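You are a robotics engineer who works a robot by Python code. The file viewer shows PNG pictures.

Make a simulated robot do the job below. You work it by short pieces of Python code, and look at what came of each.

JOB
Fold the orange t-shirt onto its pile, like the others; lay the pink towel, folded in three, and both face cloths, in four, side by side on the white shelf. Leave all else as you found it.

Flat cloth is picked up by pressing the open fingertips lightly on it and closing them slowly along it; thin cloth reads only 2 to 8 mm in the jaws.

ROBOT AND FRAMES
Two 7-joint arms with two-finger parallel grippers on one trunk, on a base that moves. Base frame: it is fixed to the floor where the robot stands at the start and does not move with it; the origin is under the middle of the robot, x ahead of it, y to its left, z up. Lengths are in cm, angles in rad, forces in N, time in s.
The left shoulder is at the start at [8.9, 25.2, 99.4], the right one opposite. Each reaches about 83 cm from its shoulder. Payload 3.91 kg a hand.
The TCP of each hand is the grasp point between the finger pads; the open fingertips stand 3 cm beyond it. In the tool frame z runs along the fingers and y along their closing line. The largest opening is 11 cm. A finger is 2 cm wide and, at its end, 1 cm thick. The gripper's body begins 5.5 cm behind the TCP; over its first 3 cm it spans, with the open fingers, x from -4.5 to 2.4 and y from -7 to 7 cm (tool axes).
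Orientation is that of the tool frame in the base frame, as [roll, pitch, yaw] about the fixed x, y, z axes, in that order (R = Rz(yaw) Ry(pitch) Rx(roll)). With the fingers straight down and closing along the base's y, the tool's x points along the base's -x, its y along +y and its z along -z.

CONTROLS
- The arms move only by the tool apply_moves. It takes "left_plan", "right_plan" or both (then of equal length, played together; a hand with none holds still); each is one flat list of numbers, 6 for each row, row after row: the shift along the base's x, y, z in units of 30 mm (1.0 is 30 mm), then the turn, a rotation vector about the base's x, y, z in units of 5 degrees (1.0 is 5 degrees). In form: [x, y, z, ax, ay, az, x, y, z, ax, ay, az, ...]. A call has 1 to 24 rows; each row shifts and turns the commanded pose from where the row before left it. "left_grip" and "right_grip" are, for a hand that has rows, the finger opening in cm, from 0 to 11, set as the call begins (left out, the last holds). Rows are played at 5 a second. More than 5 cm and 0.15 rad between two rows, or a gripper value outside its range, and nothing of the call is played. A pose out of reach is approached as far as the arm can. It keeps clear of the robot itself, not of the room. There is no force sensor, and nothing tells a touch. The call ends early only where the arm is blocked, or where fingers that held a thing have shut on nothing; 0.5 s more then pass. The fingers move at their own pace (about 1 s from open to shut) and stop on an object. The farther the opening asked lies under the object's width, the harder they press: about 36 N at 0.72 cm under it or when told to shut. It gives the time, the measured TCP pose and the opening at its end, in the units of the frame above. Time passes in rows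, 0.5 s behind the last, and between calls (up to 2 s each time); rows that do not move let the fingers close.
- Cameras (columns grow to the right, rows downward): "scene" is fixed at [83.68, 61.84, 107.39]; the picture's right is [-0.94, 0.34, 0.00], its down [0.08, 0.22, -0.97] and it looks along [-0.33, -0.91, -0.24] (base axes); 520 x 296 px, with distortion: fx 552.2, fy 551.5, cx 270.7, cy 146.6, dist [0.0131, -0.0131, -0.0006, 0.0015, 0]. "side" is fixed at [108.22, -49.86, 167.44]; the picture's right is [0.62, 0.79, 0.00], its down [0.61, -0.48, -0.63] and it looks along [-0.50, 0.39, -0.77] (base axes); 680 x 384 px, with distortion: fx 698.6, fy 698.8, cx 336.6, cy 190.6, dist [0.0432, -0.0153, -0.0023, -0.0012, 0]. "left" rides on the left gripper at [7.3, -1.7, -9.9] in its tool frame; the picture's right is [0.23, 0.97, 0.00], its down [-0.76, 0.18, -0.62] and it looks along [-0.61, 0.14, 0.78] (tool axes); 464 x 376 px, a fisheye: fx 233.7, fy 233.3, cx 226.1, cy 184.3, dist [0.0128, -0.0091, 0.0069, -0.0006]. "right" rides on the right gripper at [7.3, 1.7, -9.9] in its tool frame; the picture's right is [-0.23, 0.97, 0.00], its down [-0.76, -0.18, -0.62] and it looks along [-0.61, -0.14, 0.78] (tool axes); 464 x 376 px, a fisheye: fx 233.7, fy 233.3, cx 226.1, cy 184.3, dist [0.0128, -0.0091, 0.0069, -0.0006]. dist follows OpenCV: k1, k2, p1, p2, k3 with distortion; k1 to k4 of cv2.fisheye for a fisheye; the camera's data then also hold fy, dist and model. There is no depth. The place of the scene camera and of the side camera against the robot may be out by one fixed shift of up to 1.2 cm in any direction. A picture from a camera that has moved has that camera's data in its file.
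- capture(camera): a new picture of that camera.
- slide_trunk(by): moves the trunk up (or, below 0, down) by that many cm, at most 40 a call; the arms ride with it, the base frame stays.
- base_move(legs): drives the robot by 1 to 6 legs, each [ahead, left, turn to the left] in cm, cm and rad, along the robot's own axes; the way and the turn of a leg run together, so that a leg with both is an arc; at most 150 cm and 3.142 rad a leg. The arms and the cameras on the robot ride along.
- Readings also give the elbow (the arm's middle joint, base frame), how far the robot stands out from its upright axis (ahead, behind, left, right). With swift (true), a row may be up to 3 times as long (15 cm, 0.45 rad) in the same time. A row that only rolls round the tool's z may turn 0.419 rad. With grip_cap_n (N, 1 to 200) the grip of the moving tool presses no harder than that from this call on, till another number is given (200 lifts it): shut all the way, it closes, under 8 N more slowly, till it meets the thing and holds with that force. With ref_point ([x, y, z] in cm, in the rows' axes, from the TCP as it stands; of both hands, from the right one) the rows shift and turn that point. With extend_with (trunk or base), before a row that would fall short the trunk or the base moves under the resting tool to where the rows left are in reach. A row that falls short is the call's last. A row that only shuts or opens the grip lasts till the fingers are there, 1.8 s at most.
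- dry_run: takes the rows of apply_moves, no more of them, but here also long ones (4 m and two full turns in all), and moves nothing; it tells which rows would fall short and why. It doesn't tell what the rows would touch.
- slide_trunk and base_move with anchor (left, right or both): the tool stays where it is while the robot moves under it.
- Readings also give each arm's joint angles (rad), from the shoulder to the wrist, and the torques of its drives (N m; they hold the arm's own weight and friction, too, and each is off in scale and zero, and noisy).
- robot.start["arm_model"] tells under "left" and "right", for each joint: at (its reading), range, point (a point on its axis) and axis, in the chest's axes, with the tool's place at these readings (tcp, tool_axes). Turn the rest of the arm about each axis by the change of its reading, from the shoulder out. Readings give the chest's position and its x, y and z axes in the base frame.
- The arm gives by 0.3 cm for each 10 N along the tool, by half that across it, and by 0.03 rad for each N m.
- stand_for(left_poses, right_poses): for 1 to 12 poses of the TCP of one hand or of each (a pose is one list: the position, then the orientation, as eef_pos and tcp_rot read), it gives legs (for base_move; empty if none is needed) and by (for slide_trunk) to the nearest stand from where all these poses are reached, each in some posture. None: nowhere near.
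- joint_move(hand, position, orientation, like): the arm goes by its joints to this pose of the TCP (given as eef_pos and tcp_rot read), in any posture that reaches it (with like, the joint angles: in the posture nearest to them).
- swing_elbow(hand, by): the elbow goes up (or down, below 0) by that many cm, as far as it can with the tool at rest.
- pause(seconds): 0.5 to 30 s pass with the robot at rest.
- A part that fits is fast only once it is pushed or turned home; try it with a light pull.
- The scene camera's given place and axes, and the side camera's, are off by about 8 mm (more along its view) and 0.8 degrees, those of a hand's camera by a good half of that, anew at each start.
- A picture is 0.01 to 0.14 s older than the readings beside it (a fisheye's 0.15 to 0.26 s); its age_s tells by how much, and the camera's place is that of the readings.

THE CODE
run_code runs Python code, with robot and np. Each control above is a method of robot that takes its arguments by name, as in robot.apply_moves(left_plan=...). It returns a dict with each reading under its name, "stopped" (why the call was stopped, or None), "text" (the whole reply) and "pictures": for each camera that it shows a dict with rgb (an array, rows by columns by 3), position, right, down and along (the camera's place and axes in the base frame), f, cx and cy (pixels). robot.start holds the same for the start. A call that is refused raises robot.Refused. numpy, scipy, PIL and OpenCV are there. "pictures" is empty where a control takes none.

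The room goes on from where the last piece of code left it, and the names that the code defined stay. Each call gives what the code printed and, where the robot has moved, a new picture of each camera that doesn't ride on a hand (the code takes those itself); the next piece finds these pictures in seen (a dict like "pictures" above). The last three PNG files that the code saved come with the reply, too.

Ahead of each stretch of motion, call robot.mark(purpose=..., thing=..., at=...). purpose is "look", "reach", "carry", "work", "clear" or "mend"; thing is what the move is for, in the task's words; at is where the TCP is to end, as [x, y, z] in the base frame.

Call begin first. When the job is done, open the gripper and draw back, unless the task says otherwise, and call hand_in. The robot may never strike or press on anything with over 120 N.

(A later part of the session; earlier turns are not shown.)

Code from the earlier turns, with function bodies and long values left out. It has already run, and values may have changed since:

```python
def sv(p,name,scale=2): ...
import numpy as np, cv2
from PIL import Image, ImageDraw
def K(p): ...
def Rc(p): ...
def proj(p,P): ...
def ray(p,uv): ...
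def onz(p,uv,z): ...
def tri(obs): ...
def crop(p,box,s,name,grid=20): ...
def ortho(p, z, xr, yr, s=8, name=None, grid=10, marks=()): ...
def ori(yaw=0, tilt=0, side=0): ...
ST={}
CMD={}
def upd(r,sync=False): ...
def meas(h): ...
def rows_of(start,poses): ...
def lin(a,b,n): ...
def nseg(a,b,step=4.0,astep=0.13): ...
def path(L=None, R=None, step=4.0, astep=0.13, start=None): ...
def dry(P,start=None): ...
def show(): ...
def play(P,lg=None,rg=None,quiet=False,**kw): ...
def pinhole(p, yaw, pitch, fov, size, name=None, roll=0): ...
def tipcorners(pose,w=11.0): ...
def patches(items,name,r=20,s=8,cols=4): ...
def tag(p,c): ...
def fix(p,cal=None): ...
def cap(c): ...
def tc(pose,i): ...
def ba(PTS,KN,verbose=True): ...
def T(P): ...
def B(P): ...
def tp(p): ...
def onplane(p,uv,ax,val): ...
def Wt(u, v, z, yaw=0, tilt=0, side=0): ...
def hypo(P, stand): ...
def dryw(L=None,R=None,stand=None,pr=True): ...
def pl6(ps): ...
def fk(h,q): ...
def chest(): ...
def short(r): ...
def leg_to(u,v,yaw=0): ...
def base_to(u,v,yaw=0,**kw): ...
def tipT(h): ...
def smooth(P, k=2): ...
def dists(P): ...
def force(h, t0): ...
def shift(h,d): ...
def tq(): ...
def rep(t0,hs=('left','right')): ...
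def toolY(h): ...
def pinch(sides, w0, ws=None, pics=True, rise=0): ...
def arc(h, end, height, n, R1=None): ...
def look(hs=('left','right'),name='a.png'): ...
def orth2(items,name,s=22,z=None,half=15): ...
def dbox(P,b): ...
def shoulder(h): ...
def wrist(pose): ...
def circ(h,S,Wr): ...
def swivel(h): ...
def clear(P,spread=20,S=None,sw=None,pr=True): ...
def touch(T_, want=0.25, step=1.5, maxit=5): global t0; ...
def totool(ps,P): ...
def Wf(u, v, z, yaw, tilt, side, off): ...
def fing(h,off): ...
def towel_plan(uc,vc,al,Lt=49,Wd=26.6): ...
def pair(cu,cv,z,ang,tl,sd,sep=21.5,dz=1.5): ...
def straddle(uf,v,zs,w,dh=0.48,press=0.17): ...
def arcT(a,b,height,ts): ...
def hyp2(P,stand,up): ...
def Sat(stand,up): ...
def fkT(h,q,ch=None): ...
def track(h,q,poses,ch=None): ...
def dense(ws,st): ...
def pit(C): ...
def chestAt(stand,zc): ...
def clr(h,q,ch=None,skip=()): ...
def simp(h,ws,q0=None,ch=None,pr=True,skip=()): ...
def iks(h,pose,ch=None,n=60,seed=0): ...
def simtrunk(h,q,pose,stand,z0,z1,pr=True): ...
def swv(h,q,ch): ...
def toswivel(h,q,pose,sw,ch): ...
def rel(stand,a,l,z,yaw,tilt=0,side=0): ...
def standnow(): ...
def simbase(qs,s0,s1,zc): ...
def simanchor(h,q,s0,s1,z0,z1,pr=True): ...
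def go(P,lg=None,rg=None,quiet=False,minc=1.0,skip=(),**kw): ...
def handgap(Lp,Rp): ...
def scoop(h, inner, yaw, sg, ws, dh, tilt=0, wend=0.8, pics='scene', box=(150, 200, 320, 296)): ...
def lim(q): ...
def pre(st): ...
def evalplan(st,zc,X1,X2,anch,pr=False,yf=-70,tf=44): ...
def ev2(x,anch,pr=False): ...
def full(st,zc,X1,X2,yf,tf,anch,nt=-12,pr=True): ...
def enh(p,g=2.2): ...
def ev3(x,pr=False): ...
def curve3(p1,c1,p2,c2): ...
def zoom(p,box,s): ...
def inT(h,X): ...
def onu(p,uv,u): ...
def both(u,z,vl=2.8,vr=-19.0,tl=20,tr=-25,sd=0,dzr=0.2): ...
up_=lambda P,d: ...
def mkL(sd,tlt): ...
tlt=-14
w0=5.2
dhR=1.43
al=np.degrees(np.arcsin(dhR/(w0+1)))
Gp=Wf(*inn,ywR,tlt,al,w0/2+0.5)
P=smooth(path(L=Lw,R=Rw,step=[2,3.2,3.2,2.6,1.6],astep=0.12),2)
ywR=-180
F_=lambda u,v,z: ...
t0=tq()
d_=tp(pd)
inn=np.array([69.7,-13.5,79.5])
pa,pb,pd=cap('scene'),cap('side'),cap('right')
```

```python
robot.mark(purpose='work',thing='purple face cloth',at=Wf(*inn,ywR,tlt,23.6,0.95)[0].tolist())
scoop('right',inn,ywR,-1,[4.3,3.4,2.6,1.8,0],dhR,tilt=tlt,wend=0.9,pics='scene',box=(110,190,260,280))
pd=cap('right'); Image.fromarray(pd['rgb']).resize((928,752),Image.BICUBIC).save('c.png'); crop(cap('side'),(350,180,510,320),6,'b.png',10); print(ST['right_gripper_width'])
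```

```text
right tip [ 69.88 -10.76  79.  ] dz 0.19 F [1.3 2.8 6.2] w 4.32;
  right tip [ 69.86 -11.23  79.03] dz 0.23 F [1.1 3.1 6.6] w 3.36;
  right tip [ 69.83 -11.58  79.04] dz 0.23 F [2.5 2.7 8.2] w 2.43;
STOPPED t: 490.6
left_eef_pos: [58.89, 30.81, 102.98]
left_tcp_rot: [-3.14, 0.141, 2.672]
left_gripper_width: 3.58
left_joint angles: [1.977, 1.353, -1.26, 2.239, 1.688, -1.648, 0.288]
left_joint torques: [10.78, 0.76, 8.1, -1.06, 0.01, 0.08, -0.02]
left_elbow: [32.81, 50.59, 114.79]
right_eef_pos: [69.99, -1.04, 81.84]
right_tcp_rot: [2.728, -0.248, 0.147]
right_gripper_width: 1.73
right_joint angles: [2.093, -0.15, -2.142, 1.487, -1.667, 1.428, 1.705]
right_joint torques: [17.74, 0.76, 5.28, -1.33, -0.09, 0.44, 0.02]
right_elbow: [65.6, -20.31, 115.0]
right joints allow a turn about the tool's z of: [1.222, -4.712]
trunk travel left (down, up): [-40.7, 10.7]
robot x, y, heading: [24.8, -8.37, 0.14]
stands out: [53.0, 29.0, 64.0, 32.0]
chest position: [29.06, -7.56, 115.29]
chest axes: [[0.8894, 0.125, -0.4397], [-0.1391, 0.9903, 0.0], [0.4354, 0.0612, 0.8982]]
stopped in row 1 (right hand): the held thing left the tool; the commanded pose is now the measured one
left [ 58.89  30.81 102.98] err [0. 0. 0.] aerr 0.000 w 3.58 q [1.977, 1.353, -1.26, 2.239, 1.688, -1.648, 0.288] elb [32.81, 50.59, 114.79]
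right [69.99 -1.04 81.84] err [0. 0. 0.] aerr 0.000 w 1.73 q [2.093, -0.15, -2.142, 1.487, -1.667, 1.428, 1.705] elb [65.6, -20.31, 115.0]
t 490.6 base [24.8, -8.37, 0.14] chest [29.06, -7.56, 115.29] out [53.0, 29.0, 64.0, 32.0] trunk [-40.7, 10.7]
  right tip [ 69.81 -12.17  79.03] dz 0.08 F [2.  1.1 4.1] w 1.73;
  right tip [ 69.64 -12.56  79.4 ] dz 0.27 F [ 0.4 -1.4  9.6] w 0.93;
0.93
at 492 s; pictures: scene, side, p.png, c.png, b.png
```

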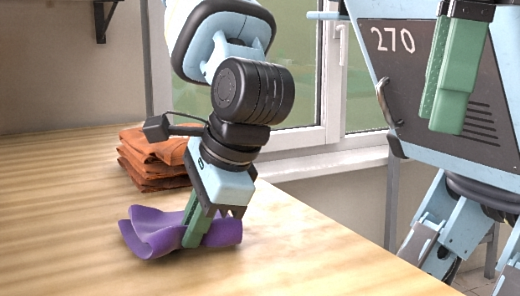

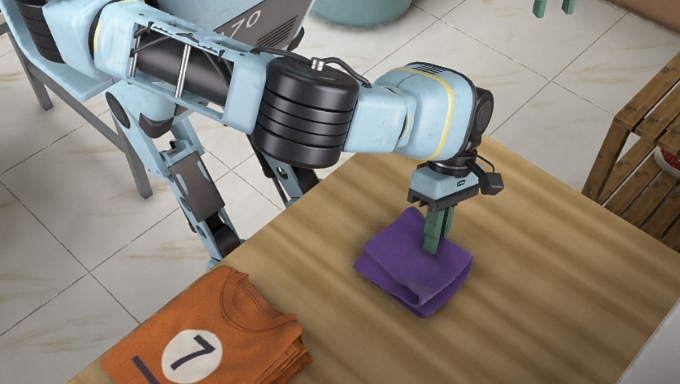

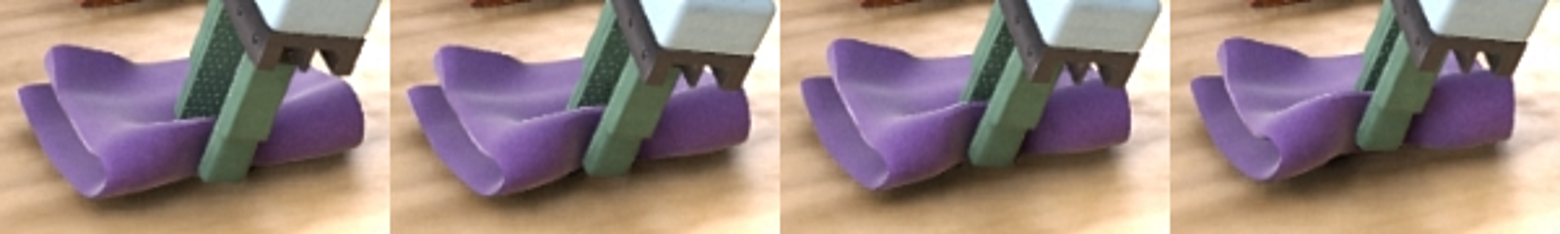

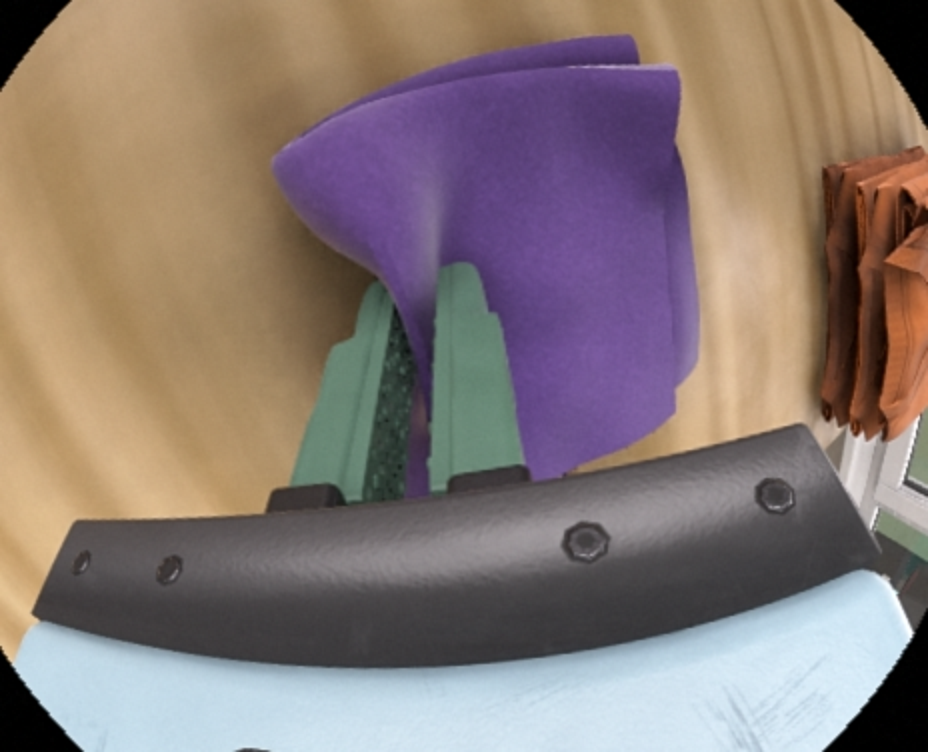

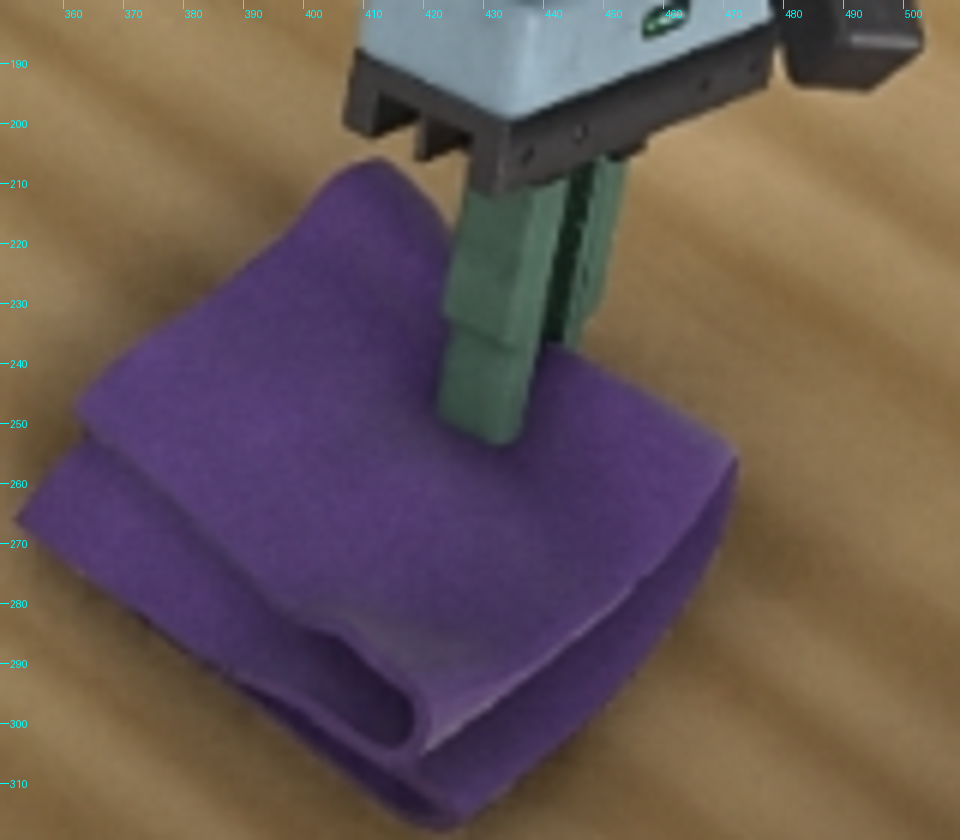

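```python
robot.mark(purpose='carry',thing='purple face cloth',at=Wt(81.8,-77.8,113.6,-180,tlt,25)[0].tolist())
ws=[Wt(69.7,-13.2,82,-180,tlt,21),Wt(70,-16,88,-180,tlt,15),Wt(71.5,-20,99,-180,tlt,10)]
go(smooth(path(R=ws,step=[1.0,1.6,2.0],astep=0.08)),quiet=True,skip=('table',)); print(ST['right_gripper_width'])
pa,pb,pd=cap('scene'),cap('side'),cap('right')
crop(pa,(70,40,260,210),6,'a.png',10); Image.fromarray(pd['rgb']).resize((928,752),Image.BICUBIC).save('c.png'); crop(pb,(340,140,500,290),6,'b.png',10)
```

```text
0.86
at 496 s; pictures: scene, side, a.png, c.png, b.png
```

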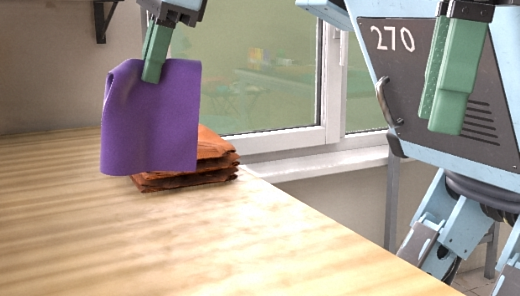

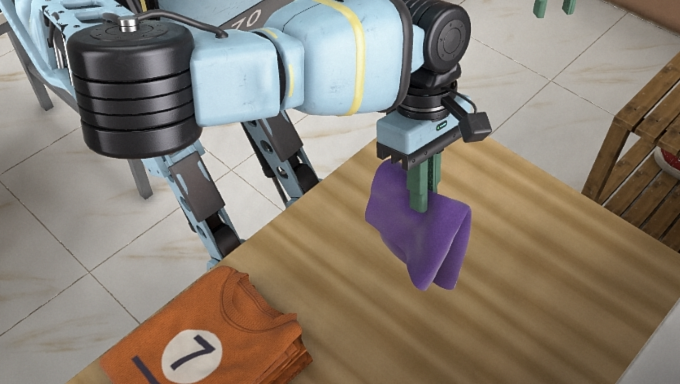

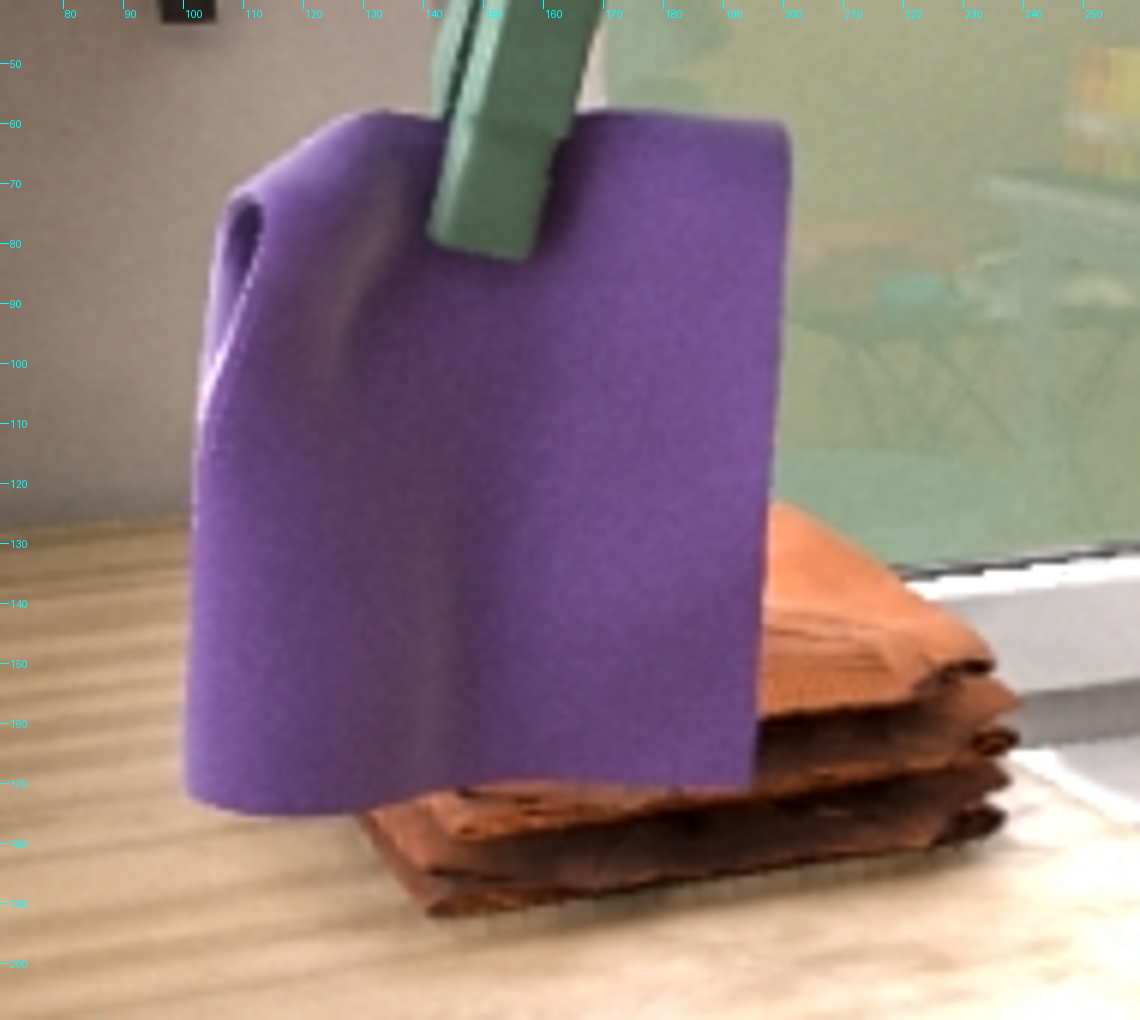

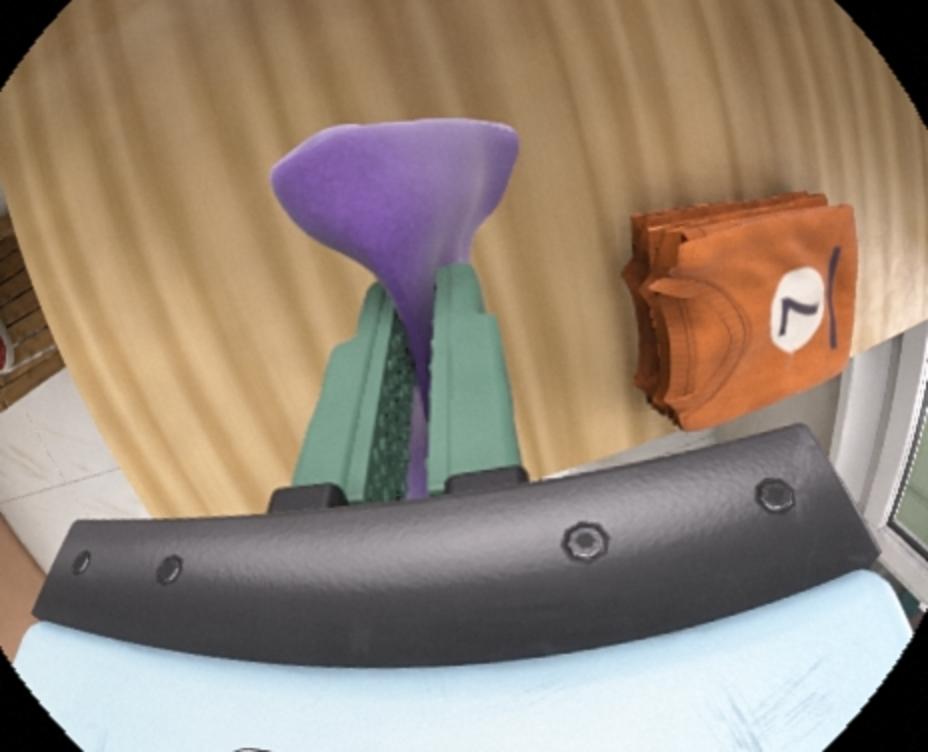

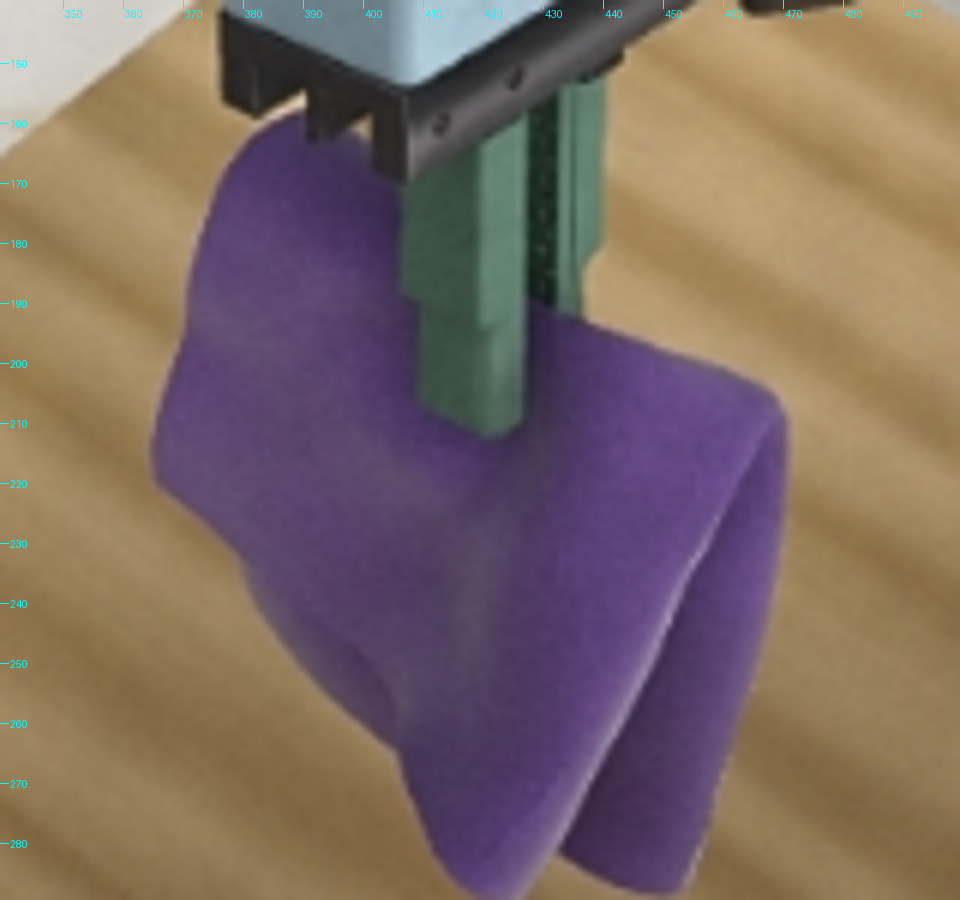

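```python
a_,b_=tp(pa),tp(pb)
def onv(p,uv,v):
    r_=ray(p,uv)[0]; return (p['position']+r_*(v-p['position'][1])/r_[1]).round(1)
print(tipT('right'),'seen tip',onv(a_,(149,81),-19.1),[onv(a_,uv,-19) for uv in [(100,171),(114,175),(195,170),(201,61),(105,74)]])
print(tri([(a_,(103,172)),(b_,(453,287))]),tri([(a_,(110,72)),(b_,(469,207))]))
stS=(29.5,-36,-6)
W1=Wt(76,-30,117,-180,tlt,10)
qs,w,e_=simp('right',[W1]); q,ps=simtrunk('right',qs[-1],W1,standnow(),115.3,126.2)
ql,_=simtrunk('left',np.array(ST['left_joint angles']),CMD['left'],standnow(),115.3,126.2)
print(simbase({'right':q,'left':ql},standnow(),stS,126.2))
for h,qq in (('right',q),('left',ql)): print(T(fkT(h,qq,chestAt(stS,126.2))[0]).round(1))
simp('right',[Wt(81.8,-75,127.5,-180,tlt,10),Wt(81.8,-90.5,126.5,-180,tlt,13),Wt(81.8,-88.5,122.8,-180,tlt,16),Wt(81.8,-83,117.3,-180,tlt,21),Wt(81.8,-77.8,113.6,-180,tlt,25)],q,chestAt(stS,126.2));
```

```text
[ 71.44630286 -20.08720697  98.91599663] seen tip [ 72.8 -19.1  99.1] [array([ 79.8, -19. ,  87.9]), array([ 78.1, -19. ,  87.1]), array([ 66.9, -19. ,  86.2]), array([ 65.6, -19. , 101.4]), array([ 78.4, -19. , 100.3])]
(array([ 79.06, -20.32,  87.35]), array([0.15, 0.15])) (array([ 77.58, -17.85, 100.85]), array([0.44, 0.44]))
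   [ 76. -30. 117.] [ 2.69  0.53 -1.78  1.61 -1.3   1.72  1.03] elb [ 54. -51. 133.] (18.4, 'elbow', 'towel') err 0.0 lim j1 0.28
  trunk 126.2 [ 2.35  0.42 -1.89  1.37 -1.29  1.64  0.88] elb [ 49. -48. 144.] (20.1, 'elbow', 'towel')
  trunk 126.2 [ 1.76  1.24 -1.44  2.04  1.66 -1.6   0.21] elb [ 38.  44. 127.] (31.8, 'hand', 'table')
(17.2, 'elbow', 'wall')
[ 79.3 -59.  130.8]
[ 72.1  -6.2 113.9]
   [ 82. -75. 127.] [ 2.32  0.67 -1.94  1.27 -1.38  1.61  0.44] elb [ 48. -82. 142.] (10.2, 'elbow', 'wall') err 0.0 lim j6 0.40
   [ 82. -90. 126.] [ 2.29  0.78 -1.99  1.01 -1.47  1.57  0.07] elb [ 47. -85. 139.] (5.6, 'hand', 'wall') err 0.0 lim j6 0.43
   [ 82. -89. 123.] [ 2.27  0.82 -2.03  1.18 -1.53  1.52  0.22] elb [ 46. -86. 138.] (6.4, 'elbow', 'wall') err 0.0 lim j6 0.49
   [ 82. -83. 117.] [ 2.22  0.79 -2.08  1.41 -1.63  1.47  0.5 ] elb [ 48. -85. 138.] (6.3, 'elbow', 'wall') err 0.0 lim j3 0.49
   [ 82. -78. 114.] [ 2.17  0.69 -2.11  1.52 -1.68  1.46  0.71] elb [ 50. -83. 137.] (4.1, 'hand', 'towel') err 0.0 lim j3 0.46
at 496 s; pictures: none, as the robot has not moved
```

```python
go(path(R=[W1],step=2.2,astep=0.1),quiet=True)
r=robot.slide_trunk(by=10.6); upd(r,True); print(r['stopped'],ST['right_gripper_width'])
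base_to(*stS)
print(tipT('right'))
pd=cap('right'); Image.fromarray(pd['rgb']).resize((1160,940),Image.BICUBIC).save('c.png')
ortho(tp(pd),112.2,(52,108),(-104,-66),18,'a.png',grid=5)
```

```text
None 0.86
[7.3977341093620534, -23.880594246832153, -0.10369715155851796] None
left [ 72.04   4.08 113.57] err [0. 0. 0.] aerr 0.000 w 3.58 q [1.278, 1.145, -0.855, 2.04, 1.534, -1.801, 0.213] elb [47.6, 23.9, 121.31]
right [ 86.59 -47.18 130.35] err [0. 0. 0.] aerr 0.000 w 0.86 q [2.128, 0.459, -1.545, 1.375, -1.532, 1.845, 0.902] elb [64.01, -67.38, 139.0]
t 503.8 base [33.91, -31.31, 0.036] chest [32.38, -31.18, 126.18] out [59.0, 28.0, 62.0, 44.0] trunk [-51.3, 0.1]
stand [ 29.17 -35.77   0.  ] -6.017351937529037
[ 79.75251018 -59.46050203 127.4796962 ]
at 504 s; pictures: scene, side, c.png, a.png
```

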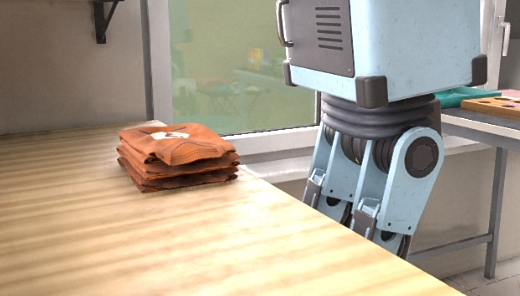

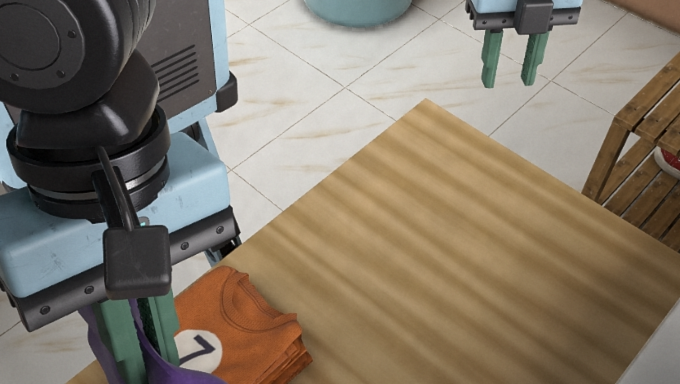

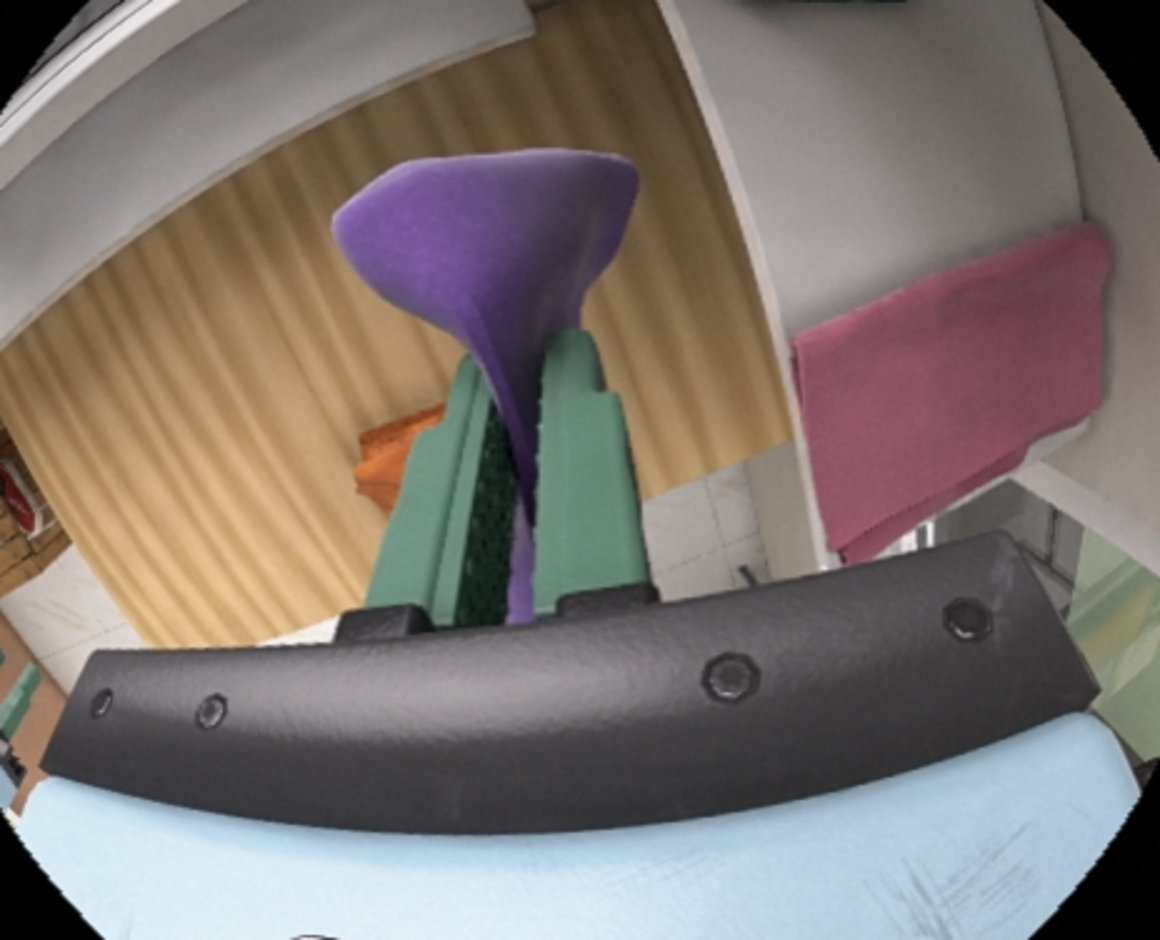

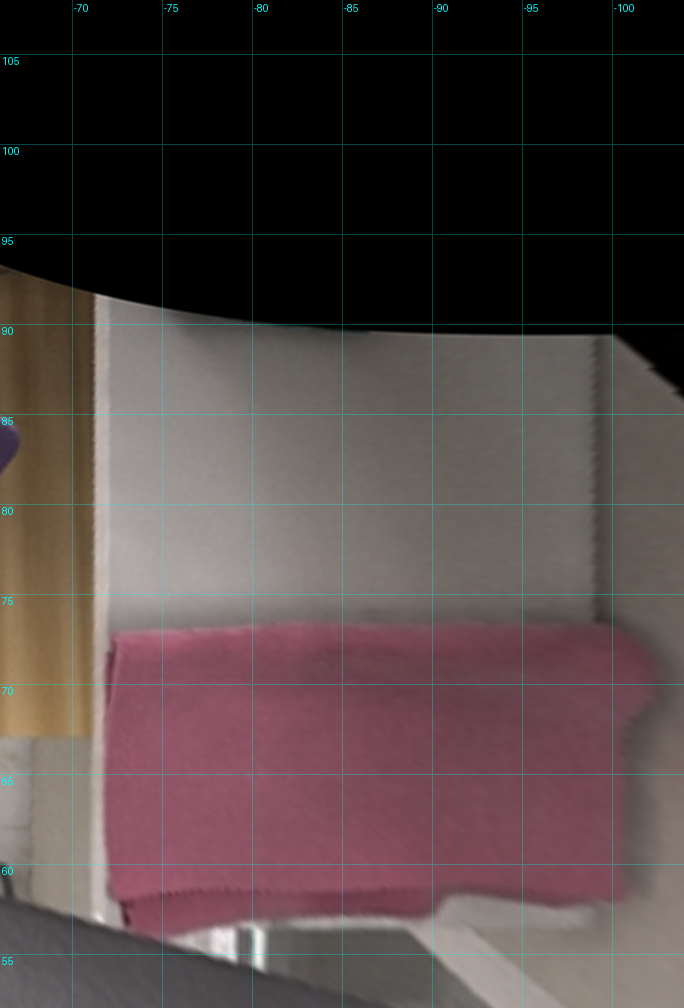

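```python
ws=[Wt(81.3,-75,127.8,-180,tlt,10),Wt(81.5,-90,126.6,-180,tlt,12)]
simp('right',ws)
go(smooth(path(R=ws,step=[2.4,1.9],astep=0.08)))
pd=cap('right'); Image.fromarray(pd['rgb']).resize((1160,940),Image.BICUBIC).save('c.png')
ortho(tp(pd),112.5,(66,96),(-104,-68),22,'a.png',grid=5)
```

```text
[ 81. -75. 128.] [ 2.12  0.7  -1.57  1.27 -1.61  1.79  0.45] elb [ 50. -82. 137.] (9.6, 'elbow', 'wall') err 0.0 lim j6 0.21
   [ 82. -90. 127.] [ 2.11  0.81 -1.61  0.99 -1.7   1.72  0.05] elb [ 48. -85. 136.] (5.9, 'hand', 'wall') err 0.0 lim j6 0.29
left [ 72.07   3.98 113.58] err [ 0.03 -0.1   0.01] aerr 0.000 w 3.58 q [1.279, 1.147, -0.853, 2.042, 1.536, -1.801, 0.213] elb [47.7, 23.9, 121.3]
right [ 92.58 -77.32 129.47] err [ 0.03 -0.19  0.02] aerr 0.005 w 0.86 q [2.133, 0.81, -1.648, 0.993, -1.684, 1.703, 0.058] elb [59.0, -77.59, 136.21]
t 508.7 base [33.92, -31.34, 0.036] chest [32.46, -31.3, 126.12] out [64.0, 28.0, 62.0, 54.0] trunk [-51.3, 0.1]
at 509 s; pictures: scene, side, c.png, a.png
```

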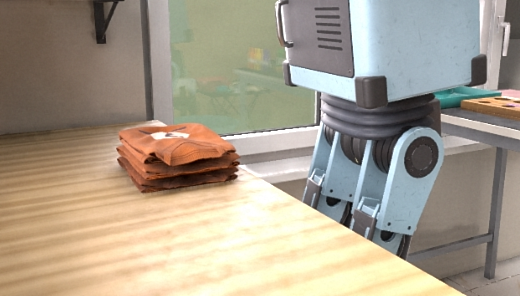

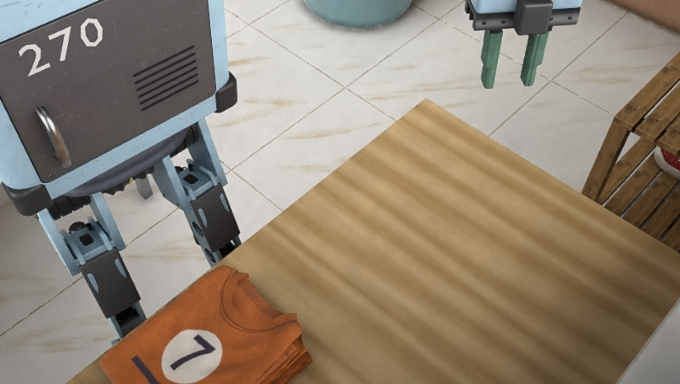

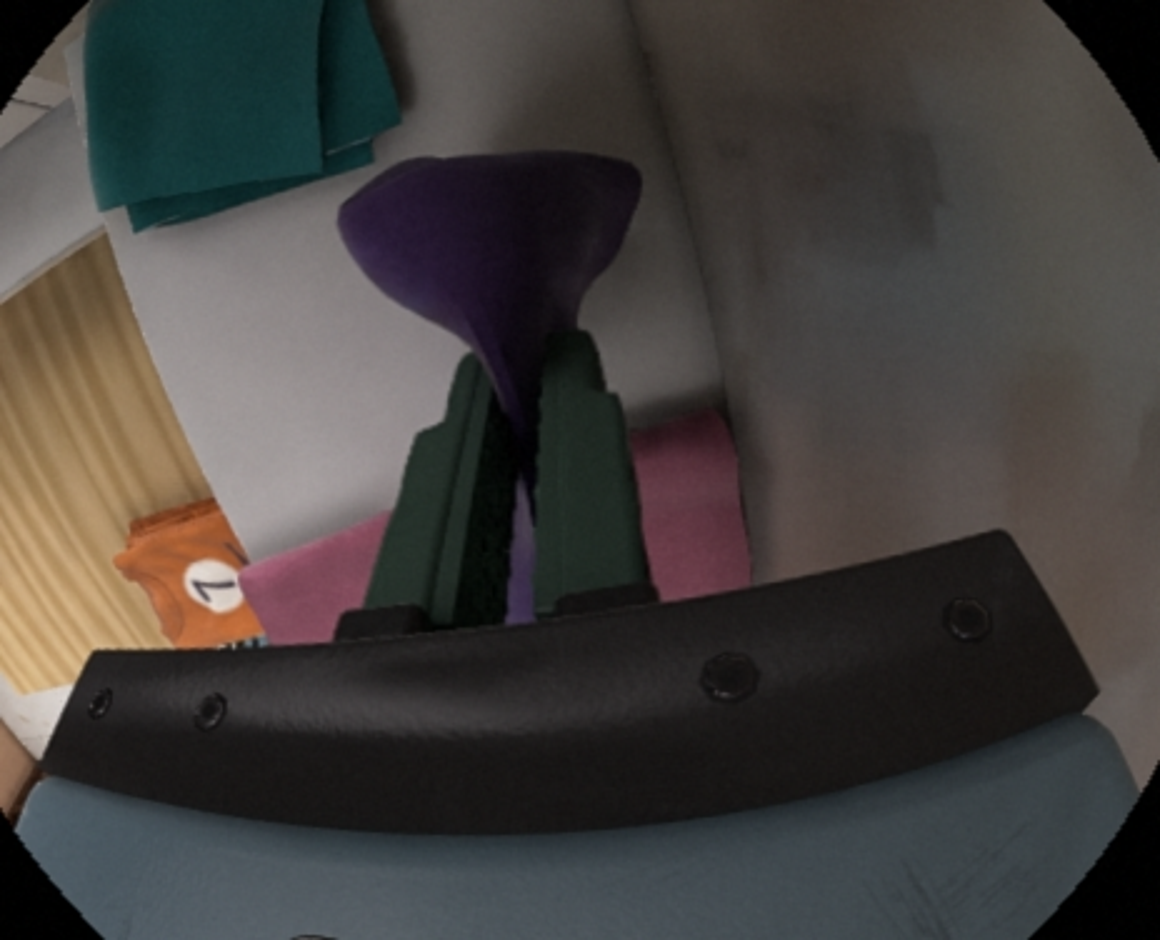

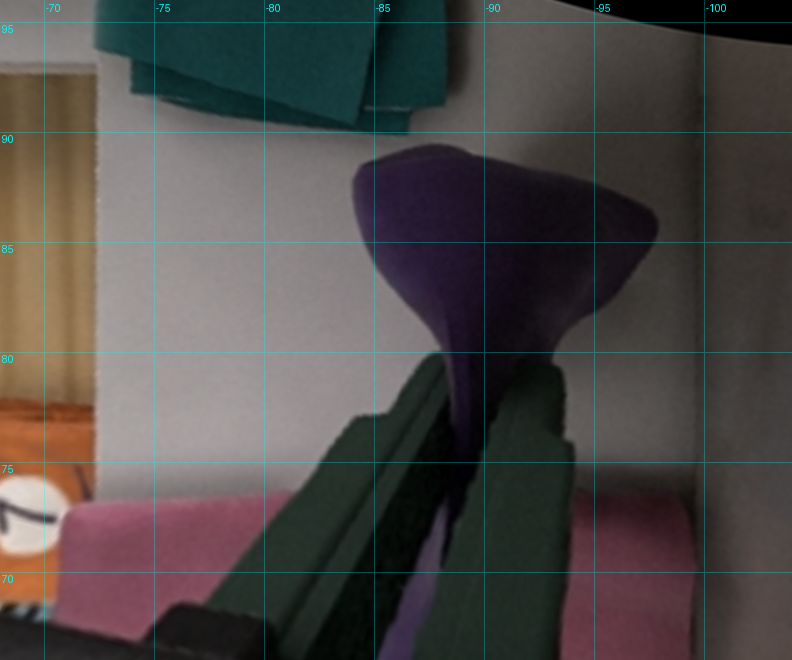

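```python
ws=[Wt(81.6,-88.3,122.8,-180,tlt,16),Wt(81.7,-83,117.3,-180,tlt,21),Wt(81.7,-78.3,113.7,-180,tlt,25)]
simp('right',ws)
go(smooth(path(R=ws,step=[1.2,1.4,1.1],astep=0.08)),quiet=True); print(ST['right_gripper_width'],tipT('right'))
pd=cap('right'); Image.fromarray(enh(pd,1.5)['rgb']).resize((1160,940),Image.BICUBIC).save('c.png')
ortho(tp(enh(pd,1.5)),112.8,(66,96),(-100,-66),22,'a.png',grid=5); print(T(pd['position']))
```

```text
[ 82. -88. 123.] [ 2.09  0.85 -1.68  1.17 -1.73  1.66  0.21] elb [ 47. -86. 135.] (5.9, 'elbow', 'wall') err 0.0 lim j6 0.35
   [ 82. -83. 117.] [ 2.02  0.83 -1.73  1.4  -1.81  1.63  0.46] elb [ 48. -86. 133.] (5.8, 'elbow', 'wall') err 0.0 lim j6 0.38
   [ 82. -78. 114.] [ 1.97  0.76 -1.77  1.5  -1.87  1.64  0.65] elb [ 50. -84. 132.] (3.9, 'hand', 'towel') err 0.0 lim j6 0.37
0.86 [ 81.65078732 -78.46548444 113.74936654]
[ 85.81739031 -74.45121168 127.51      ]
at 514 s; pictures: scene, side, c.png, a.png
```

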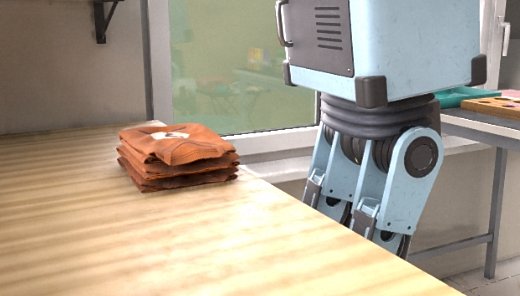

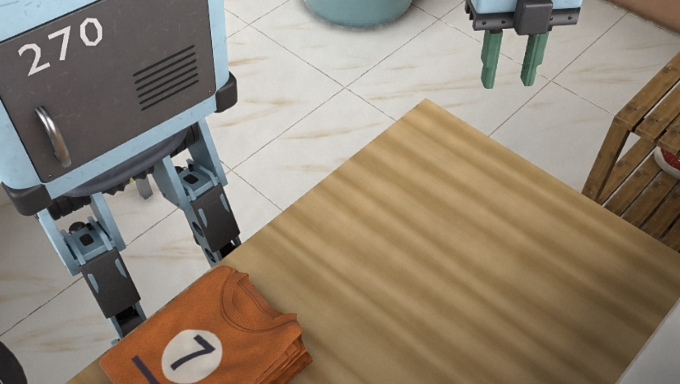

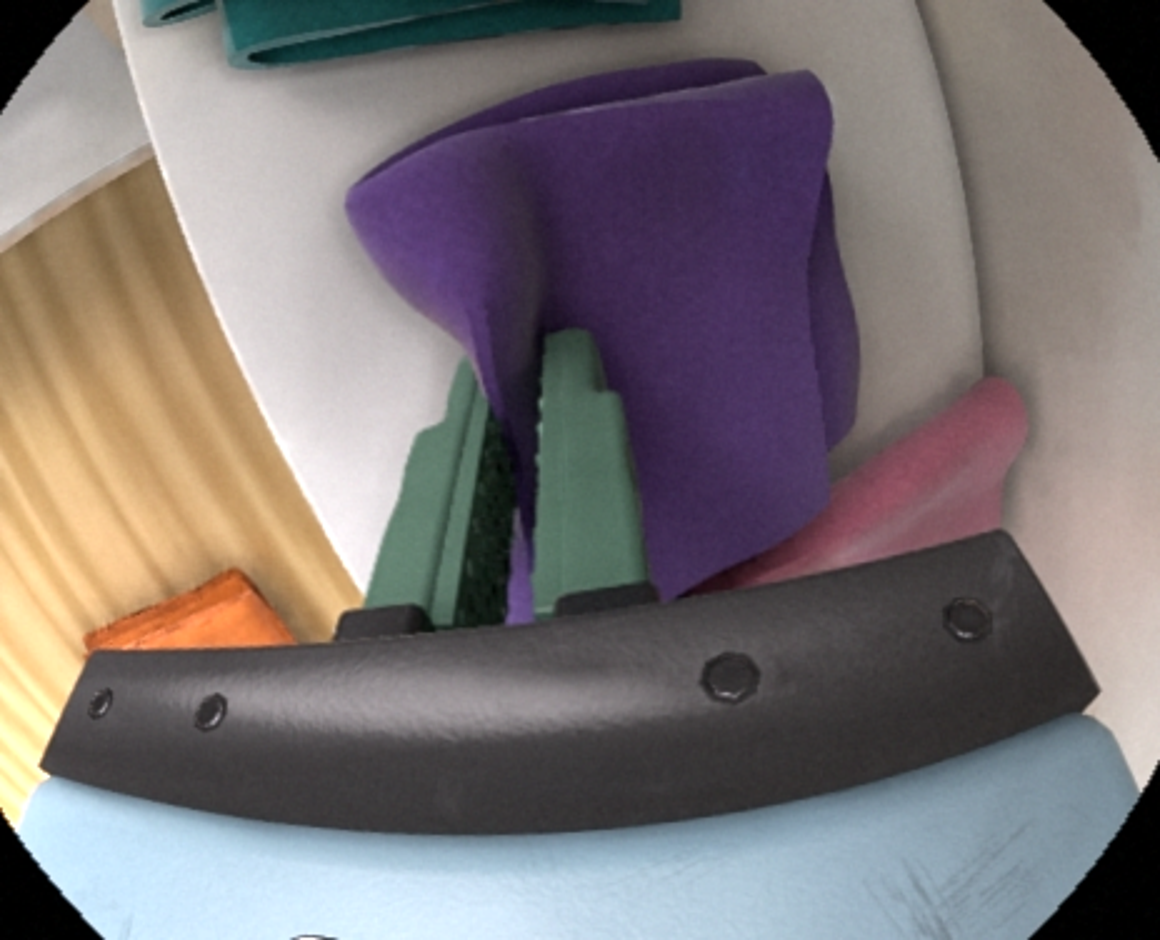

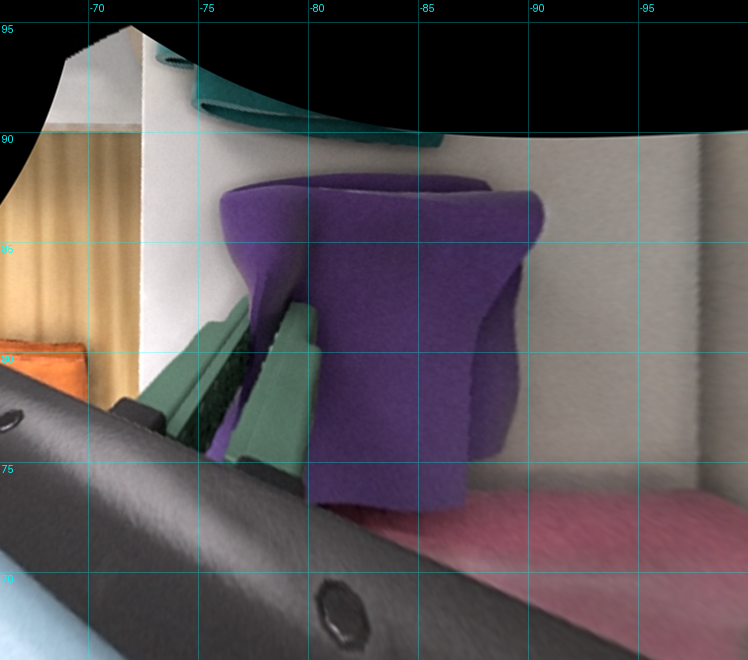

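```python
go(path(R=[Wt(82.3,-78.0,113.4,-180,tlt,25)],step=0.5),quiet=True)
p,R=CMD['right']; innS=T(p+R.apply([0,0.95,3])); print(innS)
robot.mark(purpose='clear',thing='purple face cloth',at=Wt(82,-74,123,-180,tlt,10)[0].tolist())
for wn,sd in ((2.4,21),(4.0,16),(5.4,12)):
    play({'right':[Wf(*innS,-180,tlt,sd,wn/2+0.5)]},rg=wn,quiet=True)
print(tipT('right'),ST['right_gripper_width'])
pd=cap('right'); Image.fromarray(enh(pd,1.5)['rgb']).resize((1160,940),Image.BICUBIC).save('c.png')
```

```text
[ 82.20287142 -78.8609924  113.78956146]
[ 82.37894674 -75.90917876 113.17256989] 5.38
at 517 s; pictures: scene, side, c.png
```

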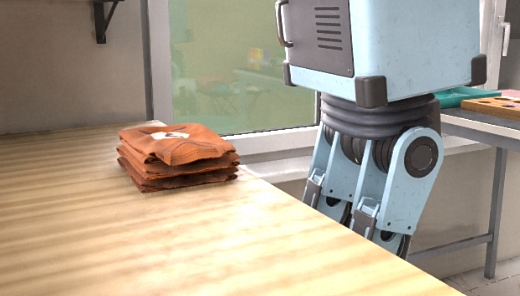

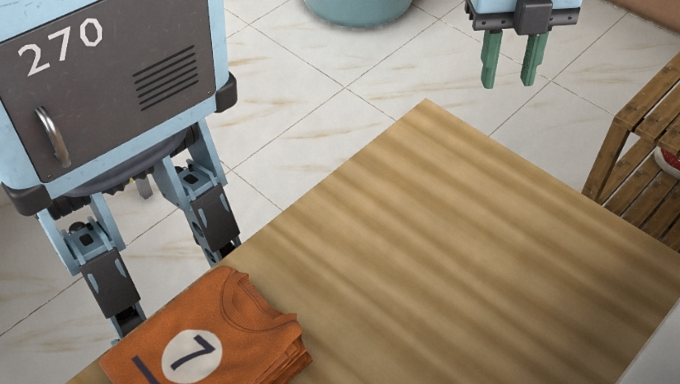

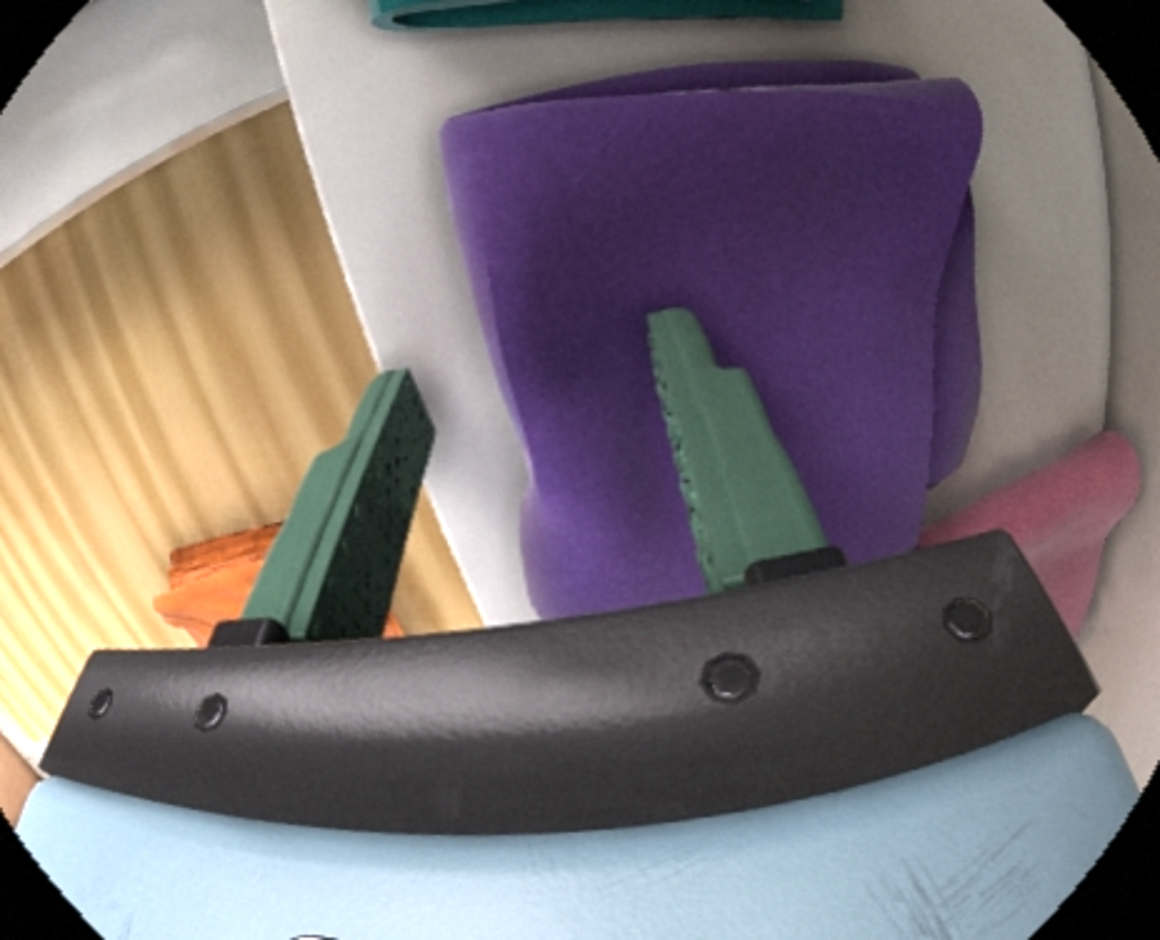

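```python
pV0=pd
go(smooth(path(R=[Wt(82.4,-75.9,117,-180,tlt,11),Wt(83,-76.5,124,-180,-16,6)],step=[1.3,1.8],astep=0.08)),quiet=True,skip=('teal',))
pV1=cap('right'); Image.fromarray(enh(pV1,1.4)['rgb']).resize((1392,1128),Image.BICUBIC).save('c.png')
ortho(tp(enh(pV1,1.4)),113.2,(54,106),(-102,-68),20,'a.png',grid=5); print(T(pV1['position']))
```

```text
[ 86.51816581 -76.91415985 138.51      ]
at 519 s; pictures: scene, side, c.png, a.png
```

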